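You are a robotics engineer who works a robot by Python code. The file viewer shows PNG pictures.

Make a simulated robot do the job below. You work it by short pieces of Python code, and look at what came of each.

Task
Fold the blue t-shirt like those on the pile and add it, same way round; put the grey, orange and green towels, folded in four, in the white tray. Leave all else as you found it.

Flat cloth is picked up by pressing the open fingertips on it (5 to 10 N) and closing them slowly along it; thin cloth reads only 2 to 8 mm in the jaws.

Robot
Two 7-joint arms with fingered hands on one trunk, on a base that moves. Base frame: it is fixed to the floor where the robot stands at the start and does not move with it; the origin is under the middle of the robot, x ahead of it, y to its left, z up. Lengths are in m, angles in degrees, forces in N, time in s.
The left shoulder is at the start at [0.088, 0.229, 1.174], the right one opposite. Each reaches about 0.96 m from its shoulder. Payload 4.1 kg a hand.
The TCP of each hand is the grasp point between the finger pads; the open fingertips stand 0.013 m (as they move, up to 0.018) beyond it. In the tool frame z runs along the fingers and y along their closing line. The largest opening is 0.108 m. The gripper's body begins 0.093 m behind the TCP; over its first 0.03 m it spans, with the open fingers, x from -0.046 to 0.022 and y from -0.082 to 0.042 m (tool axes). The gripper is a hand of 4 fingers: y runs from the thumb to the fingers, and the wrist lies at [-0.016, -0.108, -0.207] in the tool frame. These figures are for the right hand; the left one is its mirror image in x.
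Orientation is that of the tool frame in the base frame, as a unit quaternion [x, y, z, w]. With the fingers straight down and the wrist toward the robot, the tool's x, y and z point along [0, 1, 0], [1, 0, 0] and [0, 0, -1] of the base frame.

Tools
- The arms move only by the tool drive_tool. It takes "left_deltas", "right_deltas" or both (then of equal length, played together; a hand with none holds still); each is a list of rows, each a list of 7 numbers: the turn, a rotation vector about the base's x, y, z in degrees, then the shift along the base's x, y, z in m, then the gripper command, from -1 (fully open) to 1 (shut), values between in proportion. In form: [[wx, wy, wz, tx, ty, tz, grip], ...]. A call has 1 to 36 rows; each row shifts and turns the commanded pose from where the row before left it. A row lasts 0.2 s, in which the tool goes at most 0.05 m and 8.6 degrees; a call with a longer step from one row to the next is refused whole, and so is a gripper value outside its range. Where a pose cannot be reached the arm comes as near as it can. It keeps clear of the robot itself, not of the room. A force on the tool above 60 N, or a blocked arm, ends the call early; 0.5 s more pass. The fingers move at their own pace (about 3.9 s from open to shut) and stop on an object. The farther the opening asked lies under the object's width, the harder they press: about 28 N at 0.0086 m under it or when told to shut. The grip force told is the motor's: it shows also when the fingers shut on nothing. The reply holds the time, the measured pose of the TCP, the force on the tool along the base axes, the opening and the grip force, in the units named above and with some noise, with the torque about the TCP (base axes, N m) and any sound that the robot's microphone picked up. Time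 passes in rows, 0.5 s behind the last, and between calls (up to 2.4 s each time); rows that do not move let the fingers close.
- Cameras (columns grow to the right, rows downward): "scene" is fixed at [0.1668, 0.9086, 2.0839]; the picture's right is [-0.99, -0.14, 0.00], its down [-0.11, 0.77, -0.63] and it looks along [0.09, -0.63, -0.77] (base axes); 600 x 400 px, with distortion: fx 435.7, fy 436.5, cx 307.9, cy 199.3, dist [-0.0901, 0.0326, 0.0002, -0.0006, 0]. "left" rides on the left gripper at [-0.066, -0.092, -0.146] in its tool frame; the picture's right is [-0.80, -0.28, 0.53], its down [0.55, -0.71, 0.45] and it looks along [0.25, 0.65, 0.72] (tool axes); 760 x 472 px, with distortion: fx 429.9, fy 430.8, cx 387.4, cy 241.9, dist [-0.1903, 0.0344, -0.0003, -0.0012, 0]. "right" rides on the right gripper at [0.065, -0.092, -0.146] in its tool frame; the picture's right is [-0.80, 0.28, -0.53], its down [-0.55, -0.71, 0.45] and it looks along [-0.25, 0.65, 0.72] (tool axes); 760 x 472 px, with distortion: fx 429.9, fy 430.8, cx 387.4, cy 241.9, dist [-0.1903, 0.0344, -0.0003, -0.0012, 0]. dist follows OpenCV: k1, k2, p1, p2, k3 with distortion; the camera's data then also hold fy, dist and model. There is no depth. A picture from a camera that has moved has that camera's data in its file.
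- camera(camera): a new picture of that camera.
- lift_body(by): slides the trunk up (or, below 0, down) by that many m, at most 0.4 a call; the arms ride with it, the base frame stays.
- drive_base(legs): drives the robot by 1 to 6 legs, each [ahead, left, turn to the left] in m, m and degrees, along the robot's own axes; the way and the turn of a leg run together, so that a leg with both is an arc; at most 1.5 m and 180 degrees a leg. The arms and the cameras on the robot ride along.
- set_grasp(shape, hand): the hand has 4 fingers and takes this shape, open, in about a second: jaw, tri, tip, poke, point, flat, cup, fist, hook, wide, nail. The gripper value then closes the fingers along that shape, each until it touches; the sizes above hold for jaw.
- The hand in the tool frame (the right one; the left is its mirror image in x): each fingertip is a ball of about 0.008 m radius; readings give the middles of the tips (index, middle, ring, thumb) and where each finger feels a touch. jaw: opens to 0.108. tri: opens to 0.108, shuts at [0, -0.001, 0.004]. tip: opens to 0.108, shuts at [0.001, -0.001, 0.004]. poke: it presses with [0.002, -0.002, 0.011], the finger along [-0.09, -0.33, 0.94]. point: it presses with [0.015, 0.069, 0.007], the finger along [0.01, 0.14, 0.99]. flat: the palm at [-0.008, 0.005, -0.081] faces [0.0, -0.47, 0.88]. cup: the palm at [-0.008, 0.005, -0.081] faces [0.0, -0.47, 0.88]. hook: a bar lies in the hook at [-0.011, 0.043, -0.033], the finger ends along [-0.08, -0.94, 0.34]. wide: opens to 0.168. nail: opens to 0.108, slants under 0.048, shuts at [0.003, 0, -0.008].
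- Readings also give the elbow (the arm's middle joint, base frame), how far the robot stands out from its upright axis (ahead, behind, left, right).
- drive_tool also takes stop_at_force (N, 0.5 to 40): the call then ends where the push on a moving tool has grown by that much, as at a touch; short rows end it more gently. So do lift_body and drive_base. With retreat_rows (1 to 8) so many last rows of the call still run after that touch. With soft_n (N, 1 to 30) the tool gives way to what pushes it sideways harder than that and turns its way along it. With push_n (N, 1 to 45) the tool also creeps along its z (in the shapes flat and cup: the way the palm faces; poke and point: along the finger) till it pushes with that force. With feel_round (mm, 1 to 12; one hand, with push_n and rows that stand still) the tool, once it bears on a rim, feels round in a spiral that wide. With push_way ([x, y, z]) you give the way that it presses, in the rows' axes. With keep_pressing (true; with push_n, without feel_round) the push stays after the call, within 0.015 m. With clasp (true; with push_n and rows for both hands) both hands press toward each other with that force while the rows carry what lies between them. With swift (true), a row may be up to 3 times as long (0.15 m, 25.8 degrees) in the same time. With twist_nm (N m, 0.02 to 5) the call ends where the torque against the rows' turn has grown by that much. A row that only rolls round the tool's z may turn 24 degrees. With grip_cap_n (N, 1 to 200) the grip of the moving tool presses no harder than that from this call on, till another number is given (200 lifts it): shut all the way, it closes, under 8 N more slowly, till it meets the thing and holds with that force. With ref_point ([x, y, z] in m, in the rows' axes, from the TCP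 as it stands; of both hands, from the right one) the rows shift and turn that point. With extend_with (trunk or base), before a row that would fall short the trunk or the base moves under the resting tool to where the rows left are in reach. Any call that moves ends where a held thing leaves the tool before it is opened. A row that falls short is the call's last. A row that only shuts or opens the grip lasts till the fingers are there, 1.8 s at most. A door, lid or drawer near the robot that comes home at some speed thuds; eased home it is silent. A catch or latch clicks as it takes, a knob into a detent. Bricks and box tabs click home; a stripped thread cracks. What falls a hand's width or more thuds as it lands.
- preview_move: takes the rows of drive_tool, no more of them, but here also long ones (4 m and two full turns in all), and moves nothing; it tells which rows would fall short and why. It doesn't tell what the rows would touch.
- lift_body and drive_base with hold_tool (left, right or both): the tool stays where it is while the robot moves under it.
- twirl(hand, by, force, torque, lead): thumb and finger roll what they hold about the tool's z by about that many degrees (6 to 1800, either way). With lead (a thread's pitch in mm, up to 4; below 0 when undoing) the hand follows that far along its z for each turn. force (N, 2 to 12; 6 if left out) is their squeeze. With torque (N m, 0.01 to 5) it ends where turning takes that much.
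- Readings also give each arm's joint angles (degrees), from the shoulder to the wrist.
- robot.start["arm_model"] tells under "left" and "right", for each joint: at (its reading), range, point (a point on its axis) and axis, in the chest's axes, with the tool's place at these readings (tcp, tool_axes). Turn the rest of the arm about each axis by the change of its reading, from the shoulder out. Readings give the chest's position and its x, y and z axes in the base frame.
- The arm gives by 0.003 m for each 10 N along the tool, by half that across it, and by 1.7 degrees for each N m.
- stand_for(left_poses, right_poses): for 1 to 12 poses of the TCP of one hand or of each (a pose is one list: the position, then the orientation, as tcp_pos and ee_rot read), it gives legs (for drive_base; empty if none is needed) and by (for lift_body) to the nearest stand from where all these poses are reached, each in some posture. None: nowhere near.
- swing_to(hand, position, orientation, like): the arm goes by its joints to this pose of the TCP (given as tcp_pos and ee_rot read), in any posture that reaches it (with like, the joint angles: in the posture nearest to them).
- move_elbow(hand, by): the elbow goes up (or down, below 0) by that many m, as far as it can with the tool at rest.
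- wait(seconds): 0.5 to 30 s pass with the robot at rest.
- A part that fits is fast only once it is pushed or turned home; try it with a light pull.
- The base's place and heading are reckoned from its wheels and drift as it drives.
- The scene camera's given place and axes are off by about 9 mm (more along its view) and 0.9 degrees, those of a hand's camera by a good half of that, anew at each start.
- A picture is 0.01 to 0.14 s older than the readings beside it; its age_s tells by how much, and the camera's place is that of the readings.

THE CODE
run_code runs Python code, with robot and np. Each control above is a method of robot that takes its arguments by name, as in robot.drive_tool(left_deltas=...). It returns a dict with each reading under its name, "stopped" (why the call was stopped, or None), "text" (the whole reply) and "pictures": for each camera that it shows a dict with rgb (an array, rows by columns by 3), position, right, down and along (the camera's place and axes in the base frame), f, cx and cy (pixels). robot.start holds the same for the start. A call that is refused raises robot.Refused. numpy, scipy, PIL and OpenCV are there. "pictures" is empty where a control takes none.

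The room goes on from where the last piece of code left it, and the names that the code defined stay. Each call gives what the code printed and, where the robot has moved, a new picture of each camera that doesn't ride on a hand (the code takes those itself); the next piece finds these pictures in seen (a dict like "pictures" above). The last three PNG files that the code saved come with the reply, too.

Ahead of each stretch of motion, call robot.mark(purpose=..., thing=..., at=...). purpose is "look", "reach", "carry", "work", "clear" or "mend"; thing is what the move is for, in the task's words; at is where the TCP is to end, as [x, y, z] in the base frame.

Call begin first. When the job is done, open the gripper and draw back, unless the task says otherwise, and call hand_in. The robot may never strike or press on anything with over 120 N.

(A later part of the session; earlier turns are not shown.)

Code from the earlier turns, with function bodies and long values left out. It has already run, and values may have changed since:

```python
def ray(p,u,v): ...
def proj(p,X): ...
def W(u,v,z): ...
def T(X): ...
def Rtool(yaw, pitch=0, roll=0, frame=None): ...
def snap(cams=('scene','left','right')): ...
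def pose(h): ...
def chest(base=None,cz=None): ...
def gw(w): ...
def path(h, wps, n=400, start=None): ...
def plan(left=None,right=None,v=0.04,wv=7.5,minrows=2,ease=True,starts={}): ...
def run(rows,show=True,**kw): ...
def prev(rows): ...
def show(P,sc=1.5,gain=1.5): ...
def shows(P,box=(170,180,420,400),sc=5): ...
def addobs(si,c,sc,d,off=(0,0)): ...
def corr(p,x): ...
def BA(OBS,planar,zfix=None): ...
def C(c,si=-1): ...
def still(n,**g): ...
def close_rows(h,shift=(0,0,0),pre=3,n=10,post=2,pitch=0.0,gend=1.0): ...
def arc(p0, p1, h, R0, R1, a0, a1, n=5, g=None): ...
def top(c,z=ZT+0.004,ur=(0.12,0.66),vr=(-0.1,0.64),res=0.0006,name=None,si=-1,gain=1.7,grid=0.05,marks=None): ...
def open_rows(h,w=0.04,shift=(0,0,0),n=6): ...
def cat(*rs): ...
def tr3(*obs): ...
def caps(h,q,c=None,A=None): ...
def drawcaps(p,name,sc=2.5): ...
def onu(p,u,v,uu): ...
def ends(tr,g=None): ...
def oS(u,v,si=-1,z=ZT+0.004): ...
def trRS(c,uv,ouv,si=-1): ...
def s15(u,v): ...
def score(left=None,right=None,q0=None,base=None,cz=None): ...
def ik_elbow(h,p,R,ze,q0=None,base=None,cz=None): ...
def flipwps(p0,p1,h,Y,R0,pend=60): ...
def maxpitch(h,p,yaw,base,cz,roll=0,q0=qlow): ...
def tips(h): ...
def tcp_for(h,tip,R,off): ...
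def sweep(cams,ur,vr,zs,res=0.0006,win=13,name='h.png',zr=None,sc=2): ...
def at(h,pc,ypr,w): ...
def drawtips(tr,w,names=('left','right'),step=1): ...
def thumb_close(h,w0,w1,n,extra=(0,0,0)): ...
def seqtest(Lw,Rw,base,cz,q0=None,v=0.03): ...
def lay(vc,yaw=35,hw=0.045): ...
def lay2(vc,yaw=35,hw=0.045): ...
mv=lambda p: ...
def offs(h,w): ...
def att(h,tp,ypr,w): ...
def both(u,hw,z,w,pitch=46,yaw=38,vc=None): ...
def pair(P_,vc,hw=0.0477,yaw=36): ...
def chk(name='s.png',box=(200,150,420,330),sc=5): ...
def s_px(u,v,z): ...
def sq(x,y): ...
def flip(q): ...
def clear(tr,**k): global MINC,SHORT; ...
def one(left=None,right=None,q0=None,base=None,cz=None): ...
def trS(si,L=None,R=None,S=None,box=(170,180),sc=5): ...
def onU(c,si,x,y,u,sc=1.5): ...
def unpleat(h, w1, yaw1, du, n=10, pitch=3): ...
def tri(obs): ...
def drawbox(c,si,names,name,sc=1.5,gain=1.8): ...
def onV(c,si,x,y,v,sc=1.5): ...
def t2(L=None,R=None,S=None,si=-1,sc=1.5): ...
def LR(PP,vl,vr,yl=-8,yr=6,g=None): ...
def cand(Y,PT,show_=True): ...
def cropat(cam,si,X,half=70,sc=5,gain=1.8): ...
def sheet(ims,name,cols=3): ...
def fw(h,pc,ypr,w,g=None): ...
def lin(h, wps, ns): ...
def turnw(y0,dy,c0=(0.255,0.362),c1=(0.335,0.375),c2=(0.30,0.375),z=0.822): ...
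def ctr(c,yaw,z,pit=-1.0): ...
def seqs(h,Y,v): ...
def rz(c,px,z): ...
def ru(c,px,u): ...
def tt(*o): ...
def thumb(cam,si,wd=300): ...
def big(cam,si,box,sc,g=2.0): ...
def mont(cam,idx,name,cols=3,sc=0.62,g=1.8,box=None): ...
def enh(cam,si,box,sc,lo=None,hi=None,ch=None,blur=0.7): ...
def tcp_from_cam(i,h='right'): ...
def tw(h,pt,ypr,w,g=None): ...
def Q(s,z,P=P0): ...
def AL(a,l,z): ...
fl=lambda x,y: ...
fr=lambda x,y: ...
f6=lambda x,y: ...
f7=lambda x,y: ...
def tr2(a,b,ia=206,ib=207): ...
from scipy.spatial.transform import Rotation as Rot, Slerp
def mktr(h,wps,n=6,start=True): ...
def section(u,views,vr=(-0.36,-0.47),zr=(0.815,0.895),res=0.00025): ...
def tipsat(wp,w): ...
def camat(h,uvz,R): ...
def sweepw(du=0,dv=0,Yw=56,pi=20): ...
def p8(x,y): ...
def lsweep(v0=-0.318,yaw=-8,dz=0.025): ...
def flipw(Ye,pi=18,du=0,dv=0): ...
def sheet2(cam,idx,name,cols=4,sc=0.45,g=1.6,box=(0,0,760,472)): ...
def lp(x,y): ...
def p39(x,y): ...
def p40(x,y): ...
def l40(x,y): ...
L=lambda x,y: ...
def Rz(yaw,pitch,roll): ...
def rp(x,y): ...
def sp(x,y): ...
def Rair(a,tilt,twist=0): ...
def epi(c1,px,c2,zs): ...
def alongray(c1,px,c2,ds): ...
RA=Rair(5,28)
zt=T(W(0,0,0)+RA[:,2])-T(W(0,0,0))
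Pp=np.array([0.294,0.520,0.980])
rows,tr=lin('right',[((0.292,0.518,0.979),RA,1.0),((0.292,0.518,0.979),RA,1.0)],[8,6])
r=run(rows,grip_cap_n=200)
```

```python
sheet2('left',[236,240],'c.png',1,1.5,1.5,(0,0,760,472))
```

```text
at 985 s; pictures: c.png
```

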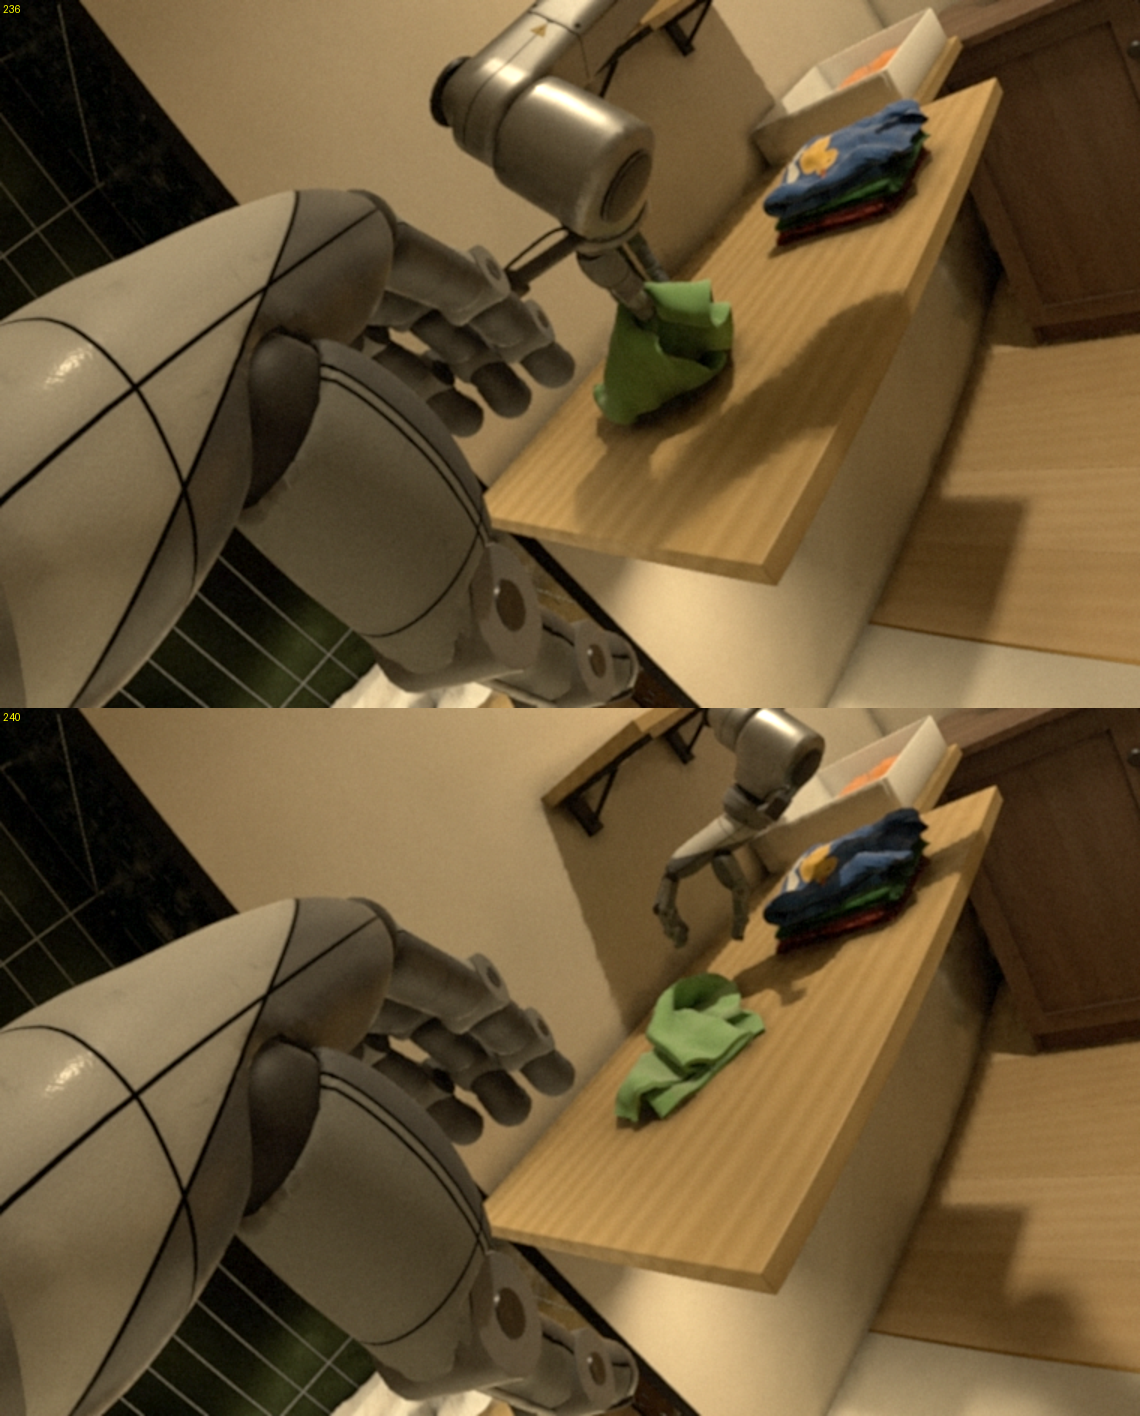

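```python
def trw(wps,n=3):
    Ps=[];Rs=[]
    for (a,Ra),(b,Rb) in zip(wps[:-1],wps[1:]):
        s=Slerp([0,1],Rot.from_matrix([Ra,Rb]))
        for t in np.linspace(0,1,n+1)[(0 if not Ps else 1):]:
            Ps.append(W(*(np.array(a)+(np.array(b)-np.array(a))*t)));Rs.append(s(t).as_matrix())
    return (np.array(Ps),np.array(Rs))
pL,RL=pose('left');pR,RR=pose('right')
def scen(yR,yL,uR=0.48,uL=0.145):
    Rw=[((0.38,0.50,1.05),Rtool(-10,35,20)),((uR,0.62,1.10),Rtool(yR,15,0)),((uR,0.45,0.95),Rtool(yR,10,0)),((uR,0.34,0.87),Rtool(yR,10,0)),((uR,0.45,0.92),Rtool(yR,5,0)),((uR,0.54,0.84),Rtool(yR,0,0))]
    Lw=[((0.25,0.55,1.27),Rtool(75,25,0)),((uL,0.62,1.10),Rtool(yL,15,0)),((uL,0.45,0.95),Rtool(yL,10,0)),((uL,0.34,0.87),Rtool(yL,10,0)),((uL,0.45,0.92),Rtool(yL,5,0)),((uL,0.54,0.84),Rtool(yL,0,0))]
    return {'right':trw([(T(pR),RR)]+Rw),'left':trw([(T(pL),RL)]+Lw)}
for base in [None,(-0.33,0.30,0),(-0.35,0.25,20),(-0.33,0.15,30)]:
    for yR,yL in((75,80),(90,90)):
        print(base,yR,yL); clear(scen(yR,yL),base=base)
```

```text
None 75 80
n 19 short {'right': ((0.057), (15.2), 18)} {'arms': ((-0.044), 'wrist', 'fore1', 10)} {'right': array([  93.,   -9., -146.,    8., -163.,  -40.,  -63.]), 'left': array([ 105.,   37., -121.,  101.,  -91.,   79.,  -20.])}
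None 90 90
n 19 short {'right': ((0.068), (18.7), 18)} {'arms': ((-0.033), 'fore', 'fore1', 12)} {'right': array([  93.,   -9., -144.,    7., -163.,  -46.,  -76.]), 'left': array([ 104.,   36., -122.,   98.,  -85.,   81.,  -16.])}
(-0.33, 0.3, 0) 75 80
n 19 short {'right': ((0.047), (12.7), 18)} {'arms': ((-0.032), 'wrist', 'elbow', 10)} {'right': array([  95.,  -13., -146.,    9., -163.,  -39.,  -59.]), 'left': array([ 106.,   44., -126.,  114.,  -96.,   77.,  -14.])}
(-0.33, 0.3, 0) 90 90
n 19 short {'right': ((0.059), (17.2), 6)} {('right', 'shelf'): ((0.058), 'fore', 12), 'arms': ((-0.027), 'wrist', 'elbow', 10)} {'right': array([  94.,  -14., -145.,    7., -163.,  -46.,  -72.]), 'left': array([ 106.,   43., -127.,  110.,  -90.,   77.,  -10.])}
(-0.35, 0.25, 20) 75 80
n 19 short {'right': ((0.023), (7.4), 18)} {('right', 'shelf'): ((0.034), 'fore', 12), 'arms': ((-0.011), 'cam', 'fore', 4)} {'right': array([  90.,    5., -146.,   12., -163.,  -43.,  -58.]), 'left': array([ 105.,   29., -117.,   95.,  -97.,   78.,  -34.])}
(-0.35, 0.25, 20) 90 90
n 19 short {'right': ((0.037), (11.3), 6)} {('right', 'shelf'): ((0.037), 'fore', 12), ('right', 'brk1b'): ((0.057), 'wrist', 12), 'arms': ((-0.031), 'wrist', 'elbow', 10)} {'right': array([  89.,    4., -146.,    7., -163.,  -51.,  -69.]), 'left': array([ 104.,   28., -116.,   91.,  -92.,   81.,  -29.])}
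(-0.33, 0.15, 30) 75 80
n 19 short {'right': ((0.039), (21.7), 6)} {('right', 'shelf'): ((-0.017), 'fore', 11), ('right', 'brk1'): ((0.012), 'fore', 12), 'arms': ((-0.005), 'cam', 'fore', 4)} {'right': array([  84.,   28.,  -99.,   43.,  -90.,   24., -171.]), 'left': array([ 105.,   29., -118.,   91., -101.,   73.,  -45.])}
(-0.33, 0.15, 30) 90 90
n 19 short {'right': ((0.036), (10.8), 6)} {('right', 'shelf'): ((0.008), 'fore', 12), ('right', 'brk1'): ((0.049), 'fore', 12), ('right', 'brk1b'): ((0.057), 'wrist', 12), 'arms': ((0.002), 'cam', 'fore', 4)} {'right': array([  88.,    8., -146.,    8., -163.,  -48.,  -65.]), 'left': array([ 104.,   28., -118.,   87.,  -96.,   76.,  -41.])}
at 985 s; pictures: none, as the robot has not moved
```

```python
Lw=[((0.27,0.545,1.305),Rtool(58,26,-4),1.0),((0.19,0.565,1.235),Rtool(28,20,-10),1.0),((0.11,0.57,1.15),Rtool(0,15,-15),1.0)]
Rm=Slerp([0,1],Rot.from_matrix([RA,Rtool(0,15,5)]))
Rw=[((0.26,0.41,1.005),Rm(0.3).as_matrix(),1.0),((0.19,0.295,1.065),Rm(0.65).as_matrix(),1.0),((0.11,0.237,1.15),Rtool(0,15,5),1.0)]
rL,tL=lin('left',Lw,[7,7,7]); rR,tR=lin('right',Rw,[7,7,7])
tr={**tL,**tR}; rows={**rL,**rR}
print(np.linalg.norm(tr['left'][0]-tr['right'][0],axis=1).round(3))
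clear(tr); r=prev(rows)
print(np.abs(np.array(rows['right_deltas'])[:,:3]).max(), np.linalg.norm(np.array(rows['right_deltas'])[:,:3],axis=1).max())
```

```text
[0.351 0.344 0.339 0.334 0.331 0.329 0.328 0.329 0.321 0.315 0.311 0.31  0.311 0.314 0.319 0.315 0.313 0.312 0.315 0.319 0.325 0.333]
n 22 short {} {} {'left': array([ 137.,   96., -115.,  133., -102.,   48., -104.]), 'right': array([ 134.,   71., -101.,  132., -106.,   66.,  -83.])}
21 rows; every row is in reach
left fingertips at the last pose, as now bent (base frame): [[-0.058, 0.567, 1.149], [-0.063, 0.585, 1.145], [-0.073, 0.6, 1.143], [-0.073, 0.571, 1.145]]
right fingertips at the last pose, as now bent (base frame): [[0.04, 0.271, 1.149], [0.045, 0.252, 1.148], [0.045, 0.233, 1.149], [0.032, 0.261, 1.15]]
3.4844020101880484 4.680639723364437
at 987 s; pictures: scene
```

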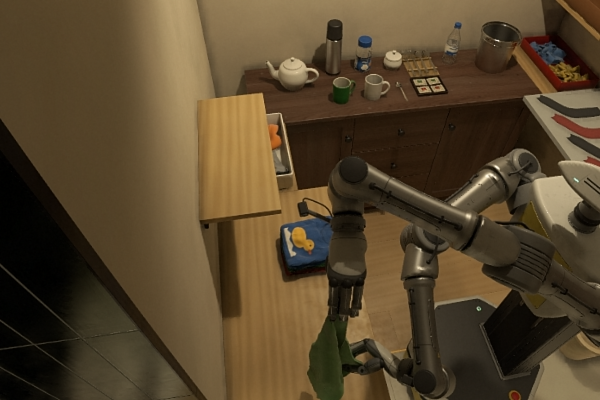

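```python
robot.mark(purpose='mend',thing='green towel',at=list(map(float,W(0.11,0.237,1.15))))
r=run(rows)
P=snap()
big('scene',-1,(270,220,470,400),5.5,1.5).save('a.png')
show(P)
```

```text
t=991.4 stopped=None
 L uvz=[0.1086 0.5697 1.15  ] w=0.0000 gf=27.9 F=[-2.4  0.1 -2.4] q=[ 136   96 -113  133 -102   49 -104] elb=[-0.22  0.92  1.36]
 R uvz=[0.1097 0.2368 1.1503] w=0.0000 gf=28.3 F=[0.8 0.8 1.1] q=[ 140   70 -108  132 -105   62  -81] elb=[-0.13 -0.09  1.46]
 base uv=[-0.381  0.356] hd=17.8 chest z=1.155
snap 250
at 992 s; pictures: scene, a.png, l.png, r.png
```

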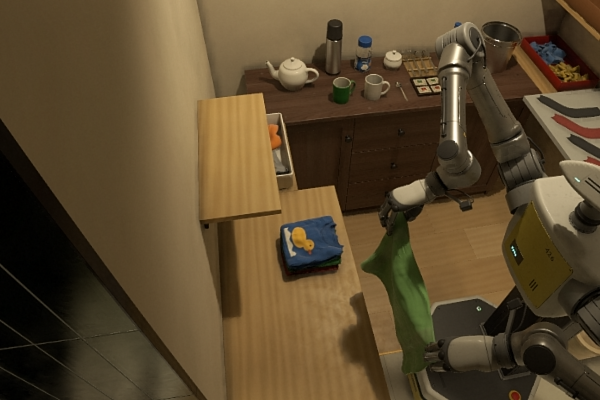

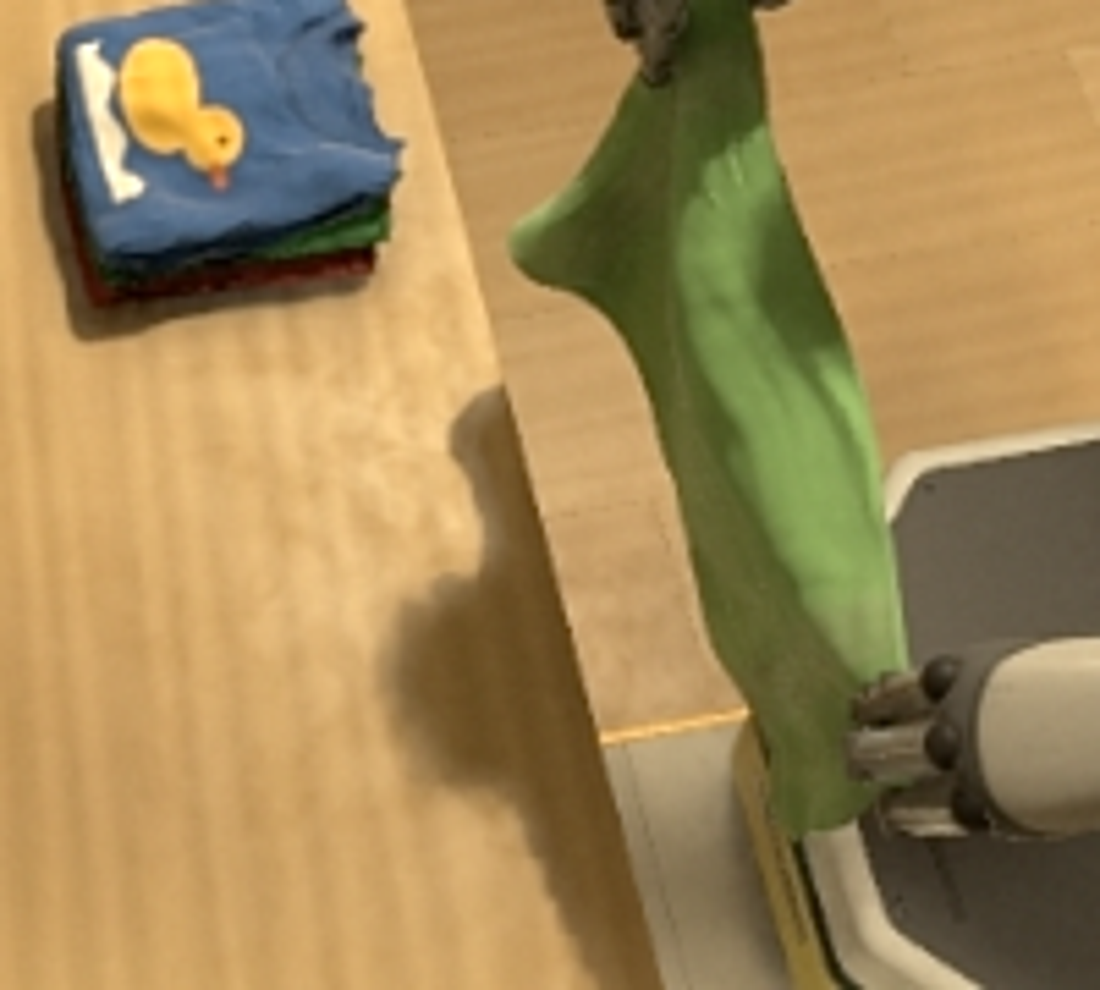

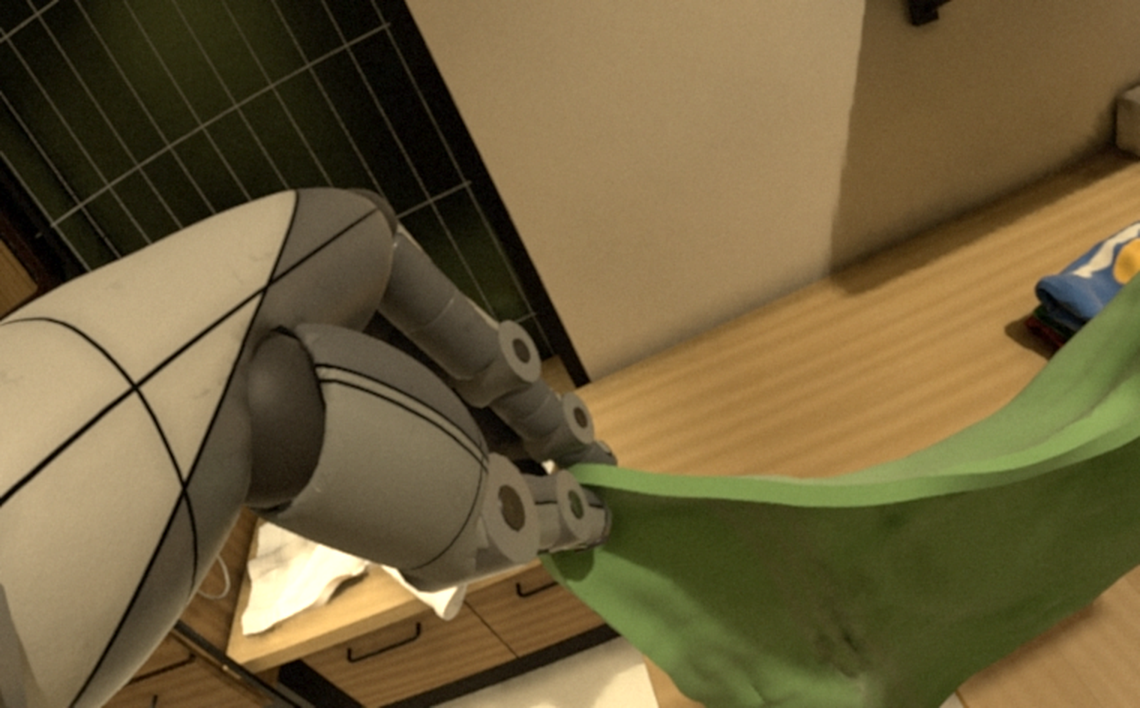

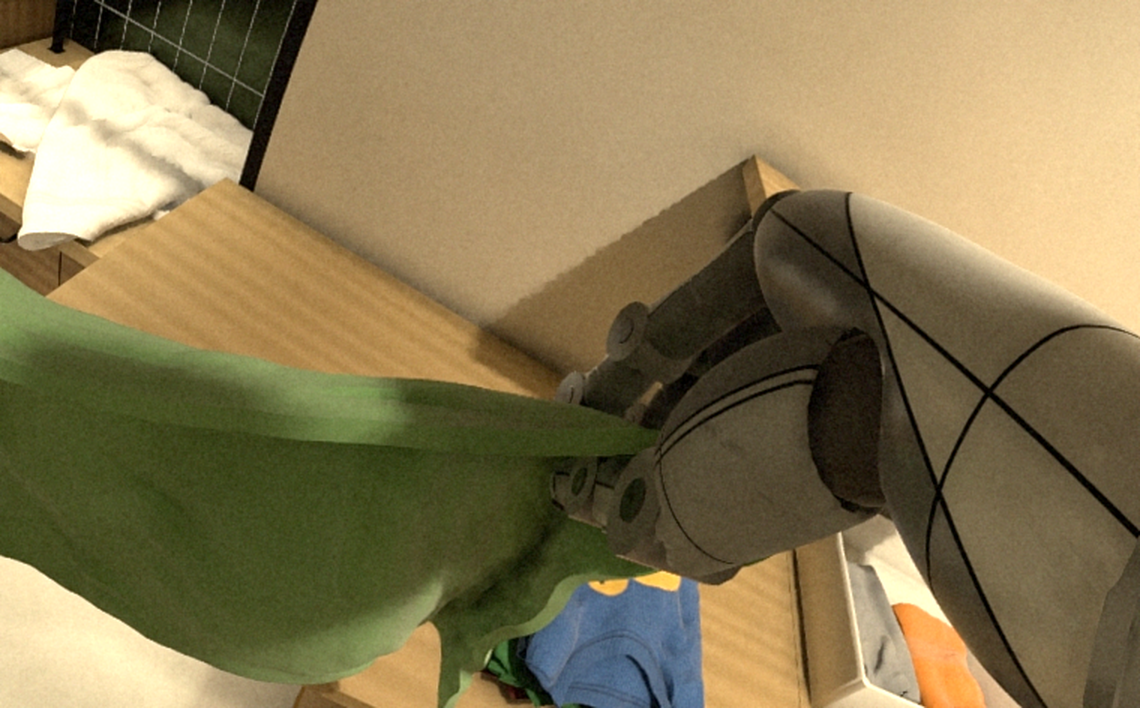

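```python
big('scene',-1,(340,180,470,400),5,1.7).save('a.png')
cR=C('right',-1);cL=C('left',-1);cS=C('scene',-1)
print('table left edge R',[rz(cR,(x/1.5,y/1.5),0.813).round(3) for x,y in [(227,178),(100,260),(50,295)]])
print('table left edge L',[rz(cL,(x/1.5,y/1.5),0.813).round(3) for x,y in [(580,387),(645,655),(660,705)]])
print('front edge S',[rz(cS,(270+x/5.5,220+y/5.5),0.813).round(3) for x,y in [(405,5),(505,385),(603,742),(660,985)]])
print('flute',tri([('scene',-1,270+510/5.5,220+245/5.5),('right',-1,438/1.5,622/1.5)]))
def onu(c,px,u):
    o,d=ray(c,*px);o=T(o);d=T(d);return (o+d*(u-o[0])/d[0]).round(3)
print('hem R',[onu(cR,(x/1.5,y/1.5),0.11) for x,y in [(0,555),(150,637),(300,682),(380,660)]])
print('hem L',[onu(cL,(x/1.5,y/1.5),0.11) for x,y in [(940,705),(1050,635),(1140,565)]])
print('left side L',[onu(cL,(x/1.5,y/1.5),0.10) for x,y in [(545,562),(620,635),(690,700)]])
print('scene hem',[onu(cS,(270+x/5.5,220+y/5.5),0.11) for x,y in [(650,400),(700,600),(750,720),(790,835)]])
```

```text
table left edge R [array([0.604, 0.623, 0.813]), array([0.39 , 0.619, 0.813]), array([0.324, 0.617, 0.813])]
table left edge L [array([0.605, 0.599, 0.813]), array([0.245, 0.616, 0.813]), array([0.201, 0.616, 0.813])]
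front edge S [array([ 0.162, -0.052,  0.813]), array([0.163, 0.226, 0.813]), array([0.161, 0.441, 0.813]), array([0.165, 0.567, 0.813])]
flute (array([0.168, 0.216, 0.951]), [0.006, 0.006])
hem R [array([0.11 , 0.463, 0.855]), array([0.11 , 0.357, 0.876]), array([0.11 , 0.273, 0.927]), array([0.11 , 0.249, 0.994])]
hem L [array([0.11 , 0.442, 0.839]), array([0.11 , 0.363, 0.857]), array([0.11 , 0.296, 0.881])]
left side L [array([0.1  , 0.585, 1.136]), array([0.1  , 0.579, 1.086]), array([0.1  , 0.571, 1.019])]
scene hem [array([0.11 , 0.296, 0.916]), array([0.11 , 0.403, 0.896]), array([0.11 , 0.476, 0.921]), array([0.11 , 0.536, 0.93 ])]
at 992 s; pictures: a.png
```

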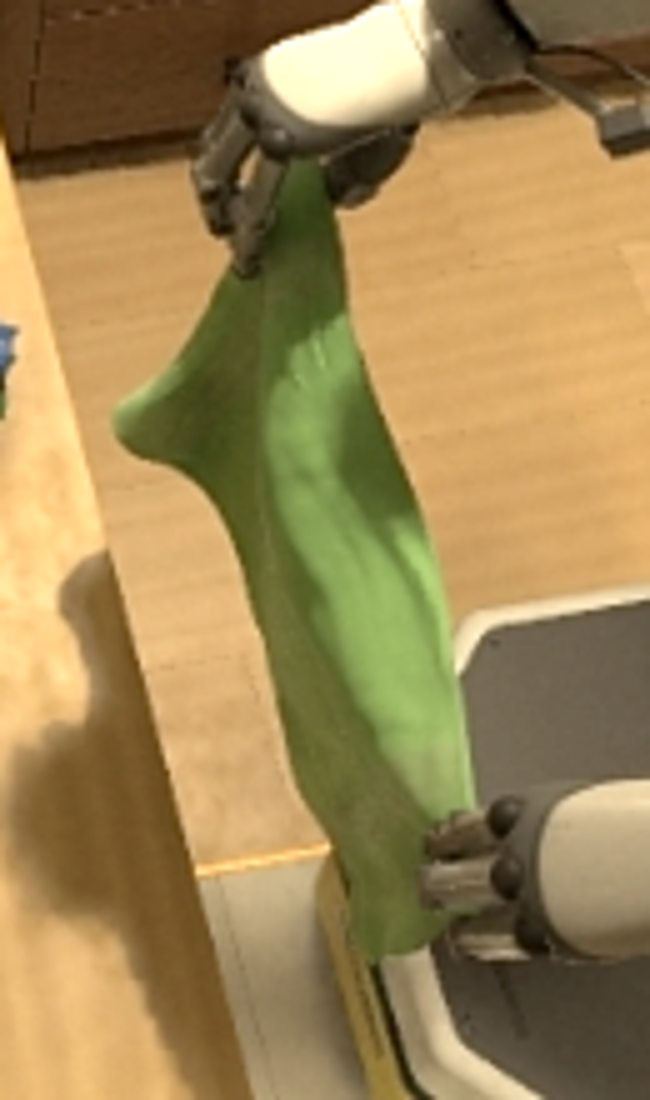

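```python
rL,tL=lin('left',[((0.08,0.575,1.07),Rtool(0,14,-15),1.0),((0.075,0.578,0.97),Rtool(0,12,-15),1.0)],[5,5]); rR,tR=lin('right',[((0.08,0.232,1.07),Rtool(0,14,-2),1.0),((0.075,0.229,0.97),Rtool(0,12,-8),1.0)],[5,5])
tr={**tL,**tR}; rows={**rL,**rR}
clear(tr); r=prev(rows)
if MINC>0.01 and 'every row' in r['text']:
    robot.mark(purpose='mend',thing='green towel',at=list(map(float,W(0.075,0.229,0.97))))
    r=run(rows)
    P=snap()
    big('scene',-1,(330,190,470,400),5,1.7).save('a.png')
    show(P)
```

```text
n 11 short {'left': ((0.003), (1.4), 7)} {} {'left': array([  24.,   74.,  -12.,  143., -126.,   73., -112.]), 'right': array([ 123.,   44., -112.,  141., -125.,   80.,  -52.])}
10 rows; every row is in reach
left fingertips at the last pose, as now bent (base frame): [[-0.092, 0.565, 0.969], [-0.099, 0.583, 0.964], [-0.108, 0.598, 0.963], [-0.108, 0.569, 0.966]]
right fingertips at the last pose, as now bent (base frame): [[0.009, 0.254, 0.964], [0.013, 0.232, 0.969], [0.01, 0.214, 0.974], [0.002, 0.243, 0.968]]
t=999.7 stopped=None
 L uvz=[0.0759 0.5774 0.9708] w=0.0000 gf=28.2 F=[-2.1  0.1 -1.2] q=[  21   68   -6  143 -126   78 -117] elb=[-0.19  0.94  1.04]
 R uvz=[0.074  0.2287 0.9699] w=0.0000 gf=28.3 F=[ 1.5  0.5 -0.7] q=[ 123   43 -113  142 -125   80  -51] elb=[0.01 0.05 1.41]
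 base uv=[-0.381  0.356] hd=17.8 chest z=1.154
snap 251
at 1000 s; pictures: scene, a.png, l.png, r.png
```

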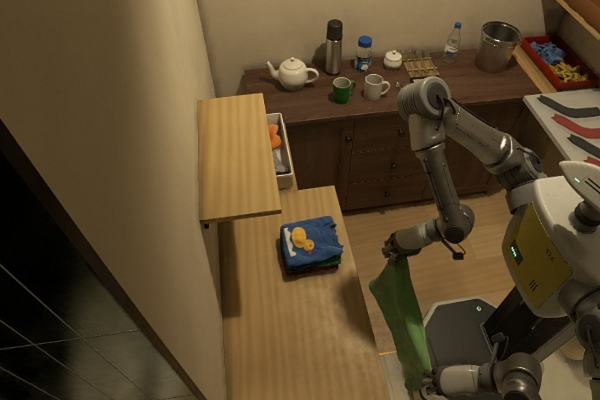

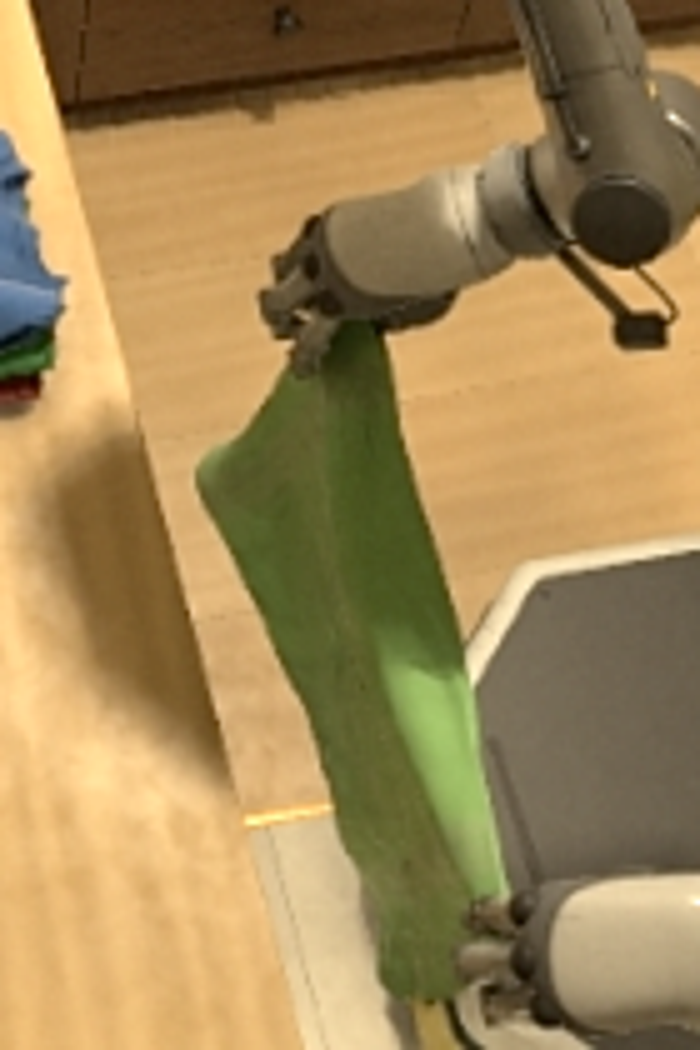

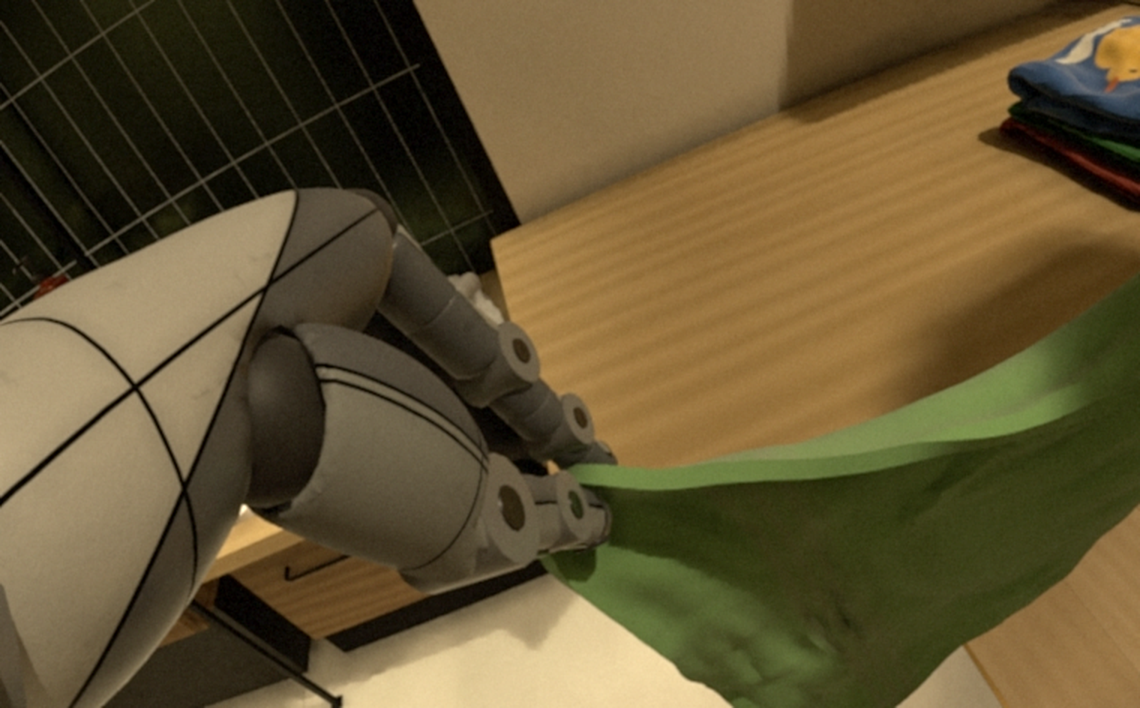

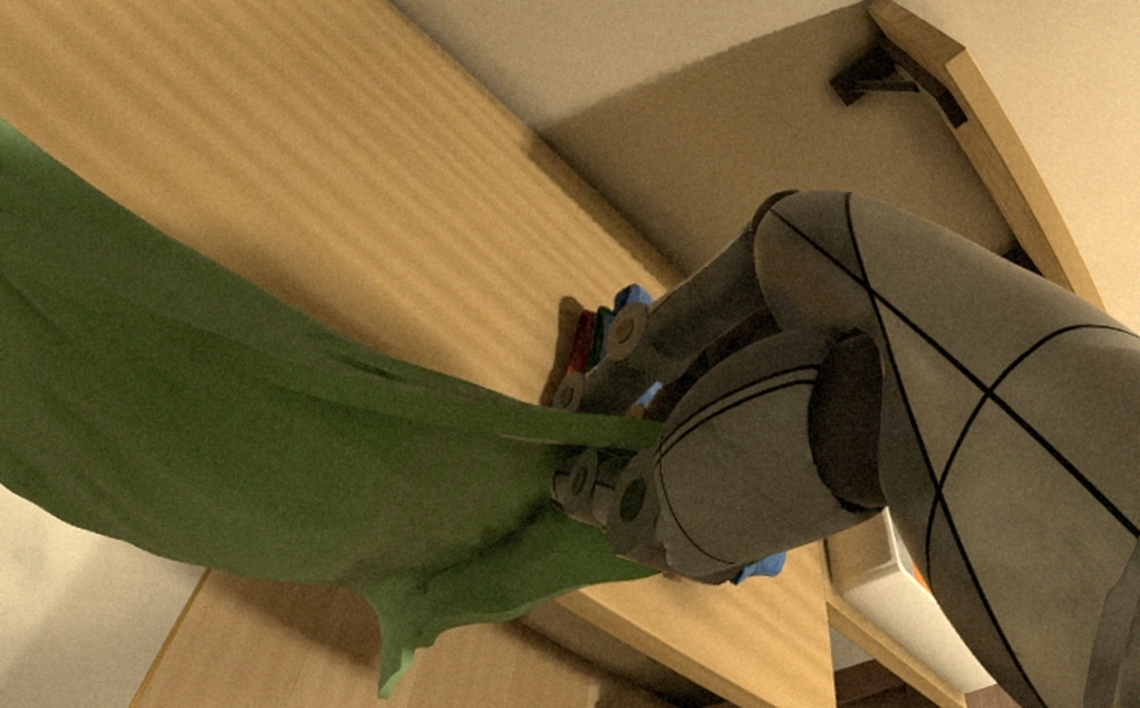

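```python
Lw=[((0.16,0.575,0.96),Rtool(0,12,-15),1.0),((0.28,0.570,0.94),Rtool(0,12,-15),1.0),((0.39,0.568,0.925),Rtool(0,12,-15),1.0)]
Rw=[((0.16,0.227,0.96),Rtool(0,12,-8),1.0),((0.28,0.222,0.94),Rtool(0,12,-8),1.0),((0.375,0.220,0.92),Rtool(0,12,-8),1.0)]
rL,tL=lin('left',Lw,[5,7,7]); rR,tR=lin('right',Rw,[5,7,7])
tr={**tL,**tR}; rows={**rL,**rR}
clear(tr); r=prev(rows)
```

```text
n 20 short {} {} {'left': array([  48.,   45.,  -25.,   82., -131.,   60., -149.]), 'right': array([ 109.,   39., -121.,   84., -120.,   45.,  -90.])}
19 rows; every row is in reach
left fingertips at the last pose, as now bent (base frame): [[0.21, 0.651, 0.923], [0.204, 0.669, 0.918], [0.195, 0.684, 0.917], [0.195, 0.655, 0.92]]
right fingertips at the last pose, as now bent (base frame): [[0.299, 0.337, 0.914], [0.303, 0.315, 0.918], [0.3, 0.297, 0.923], [0.292, 0.326, 0.918]]
at 1001 s; pictures: scene
```

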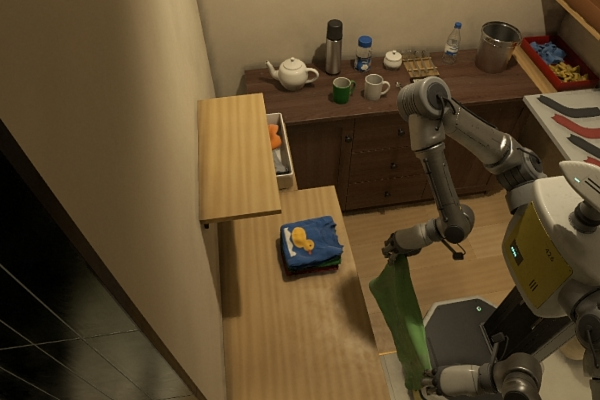

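```python
Lw=[((0.16,0.578,0.96),Rtool(0,12,-15),1.0),((0.28,0.578,0.94),Rtool(0,12,-15),1.0),((0.39,0.578,0.925),Rtool(0,12,-15),1.0)]
Rw=[((0.16,0.229,0.96),Rtool(0,12,-8),1.0),((0.28,0.229,0.94),Rtool(0,12,-8),1.0),((0.378,0.229,0.92),Rtool(0,12,-8),1.0)]
rL,tL=lin('left',Lw,[5,7,7]); rR,tR=lin('right',Rw,[5,7,7])
tr={**tL,**tR}; rows={**rL,**rR}
robot.mark(purpose='work',thing='green towel',at=list(map(float,W(0.378,0.229,0.92))))
r=run(rows)
P=snap()
big('scene',-1,(260,240,420,400),6,1.5).save('a.png')
show(P)
```

```text
t=1005.1 stopped=None
 L uvz=[0.3891 0.5783 0.9245] w=0.0000 gf=28.2 F=[-3.7 -1.4 -3.1] q=[  47   47  -25   83 -130   59 -149] elb=[-0.03  0.82  1.01]
 R uvz=[0.3778 0.2295 0.9198] w=0.0000 gf=28.4 F=[ 1.7 -0.3 -0.6] q=[ 109   38 -120   84 -121   46  -90] elb=[0.06 0.05 1.32]
 base uv=[-0.381  0.356] hd=17.8 chest z=1.155
snap 252
at 1005 s; pictures: scene, a.png, l.png, r.png
```

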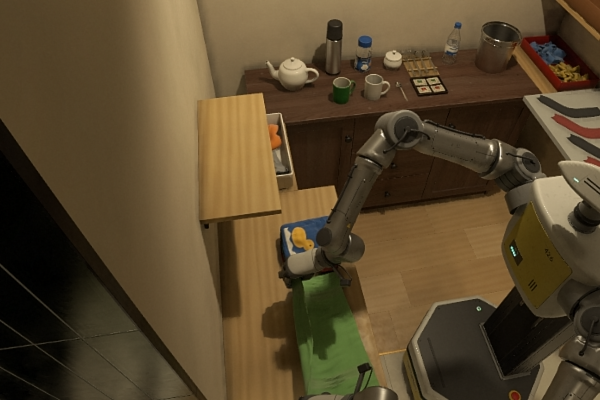

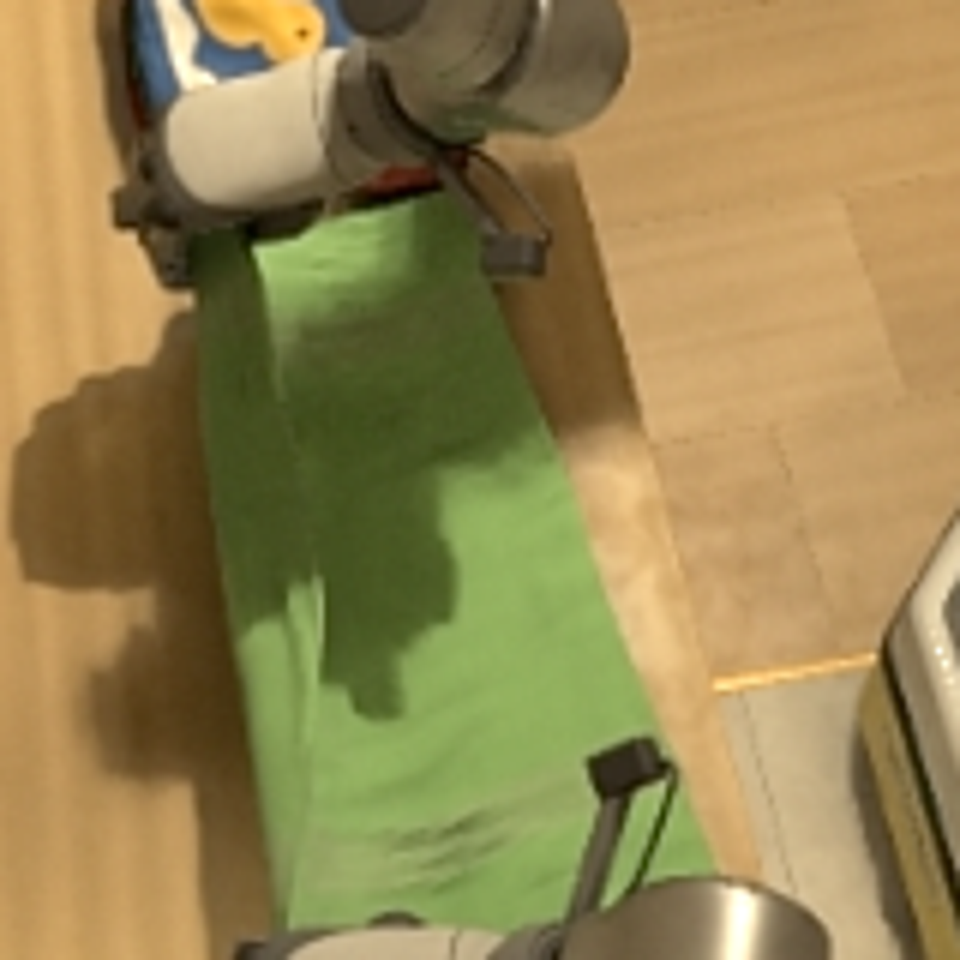

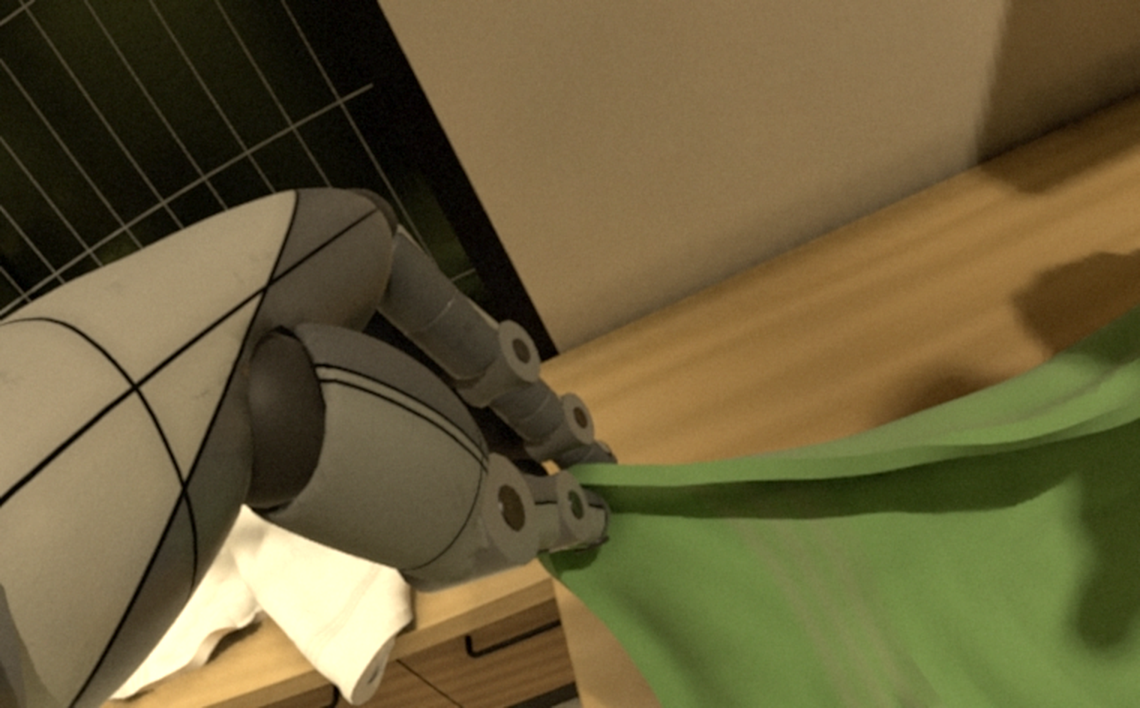

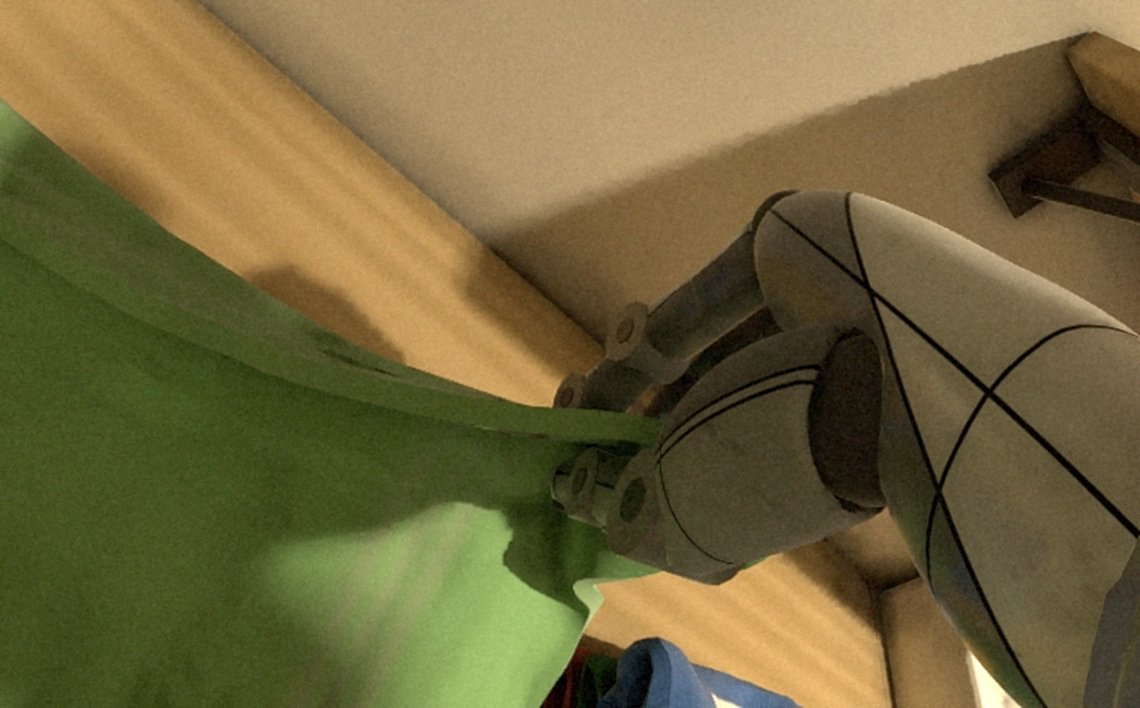

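```python
cR=C('right',-1);cL=C('left',-1);cS=C('scene',-1)
S6=lambda x,y:(260+x/6,240+y/6)
print('hem',[rz(cS,S6(x,y),0.818).round(3) for x,y in [(455,192),(500,305),(560,450),(620,620),(670,745),(716,868)]])
print('right side',[rz(cS,S6(x,y),0.818).round(3) for x,y in [(440,192),(390,203),(330,216)]])
print('front edge',[rz(cS,S6(x,y),0.813).round(3) for x,y in [(575,155),(640,420),(715,690),(765,880)]])
print('pile',[rz(cS,S6(x,y),0.82).round(3) for x,y in [(370,193),(430,180)]])
print('right side R',[rz(cR,(x/1.5,y/1.5),0.82).round(3) for x,y in [(600,600),(575,650),(545,705)]])
print('pile R',[rz(cR,(x/1.5,y/1.5),0.815).round(3) for x,y in [(585,640),(570,680)]])
print('left side L',[[rz(cL,(x/1.5,y/1.5),z).round(3) for z in(0.82,0.85,0.88)] for x,y in [(560,582),(620,645),(660,705)]])
print('table L',[rz(cL,(x/1.5,y/1.5),0.813).round(3) for x,y in [(557,590),(582,705)]])
for nm,h in(('R','right'),('L','left')):
    print(nm,[((np.array(proj(cS,W(*t))).ravel()[:2]-(260,240))*6).round(0) for t in tips(h)])
print('top edge',tri([('scene',-1,*S6(322,590)),('left',-1,1075/1.5,420/1.5)]))
```

```text
hem [array([0.233, 0.149, 0.818]), array([0.223, 0.22 , 0.818]), array([0.21 , 0.307, 0.818]), array([0.201, 0.4  , 0.818]), array([0.192, 0.464, 0.818]), array([0.185, 0.525, 0.818])]
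right side [array([0.241, 0.148, 0.818]), array([0.27 , 0.15 , 0.818]), array([0.304, 0.152, 0.818])]
front edge [array([0.161, 0.135, 0.813]), array([0.165, 0.296, 0.813]), array([0.163, 0.441, 0.813]), array([0.163, 0.533, 0.813])]
pile [array([0.28 , 0.143, 0.82 ]), array([0.245, 0.141, 0.82 ])]
right side R [array([0.423, 0.135, 0.82 ]), array([0.392, 0.145, 0.82 ]), array([0.362, 0.155, 0.82 ])]
pile R [array([0.403, 0.136, 0.815]), array([0.381, 0.141, 0.815])]
left side L [[array([0.436, 0.614, 0.82 ]), array([0.415, 0.606, 0.85 ]), array([0.394, 0.598, 0.88 ])], [array([0.396, 0.596, 0.82 ]), array([0.38, 0.59, 0.85]), array([0.364, 0.585, 0.88 ])], [array([0.366, 0.588, 0.82 ]), array([0.354, 0.583, 0.85 ]), array([0.341, 0.578, 0.88 ])]]
table L [array([0.438, 0.618, 0.813]), array([0.381, 0.619, 0.813])]
R [array([193., 304.]), array([191., 258.]), array([202., 223.]), array([209., 283.])]
L [array([288., 992.]), array([ 298., 1039.]), array([ 315., 1082.]), array([ 323., 1009.])]
top edge (array([0.359, 0.402, 0.881]), [0.0204, 0.0204])
at 1005 s; pictures: none, as the robot has not moved
```

```python
Lw=[((0.438,0.592,0.925),Rtool(-3,12,-15),1.0)]
Rw=[((0.385,0.246,0.912),Rtool(-3,12,-8),1.0)]
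rL,tL=lin('left',Lw,[5]); rR,tR=lin('right',Rw,[5])
tr={**tL,**tR}; rows={**rL,**rR}
print(np.linalg.norm(tr['left'][0]-tr['right'][0],axis=1).round(3))
clear(tr); r=prev(rows)
if MINC>0.01 and 'every row' in r['text']:
    robot.mark(purpose='work',thing='green towel',at=list(map(float,W(0.385,0.246,0.912))))
    r=run(rows)
    P=snap()
    big('scene',-1,(260,240,420,400),6,1.5).save('a.png')
    show(P)
```

```text
[0.349 0.349 0.349 0.349 0.35  0.35 ]
n 6 short {} {} {'left': array([  52.,   43.,  -25.,   67., -123.,   54., -164.]), 'right': array([ 108.,   35., -119.,   79., -118.,   48.,  -90.])}
5 rows; every row is in reach
left fingertips at the last pose, as now bent (base frame): [[0.249, 0.689, 0.923], [0.243, 0.706, 0.919], [0.235, 0.722, 0.918], [0.233, 0.693, 0.92]]
right fingertips at the last pose, as now bent (base frame): [[0.301, 0.364, 0.906], [0.304, 0.342, 0.91], [0.3, 0.324, 0.915], [0.294, 0.354, 0.91]]
t=1008.5 stopped=None
 L uvz=[0.4388 0.5926 0.9246] w=0.0000 gf=28.2 F=[-1.  -0.8 -1.2] q=[  52   43  -25   68 -123   55 -163] elb=[-0.01  0.8   1.02]
 R uvz=[0.3854 0.2461 0.9115] w=0.0000 gf=28.0 F=[ 2.2  0.3 -0.6] q=[ 108   35 -119   80 -119   49  -89] elb=[0.07 0.07 1.3 ]
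 base uv=[-0.381  0.356] hd=17.8 chest z=1.154
snap 253
at 1009 s; pictures: scene, a.png, l.png, r.png
```

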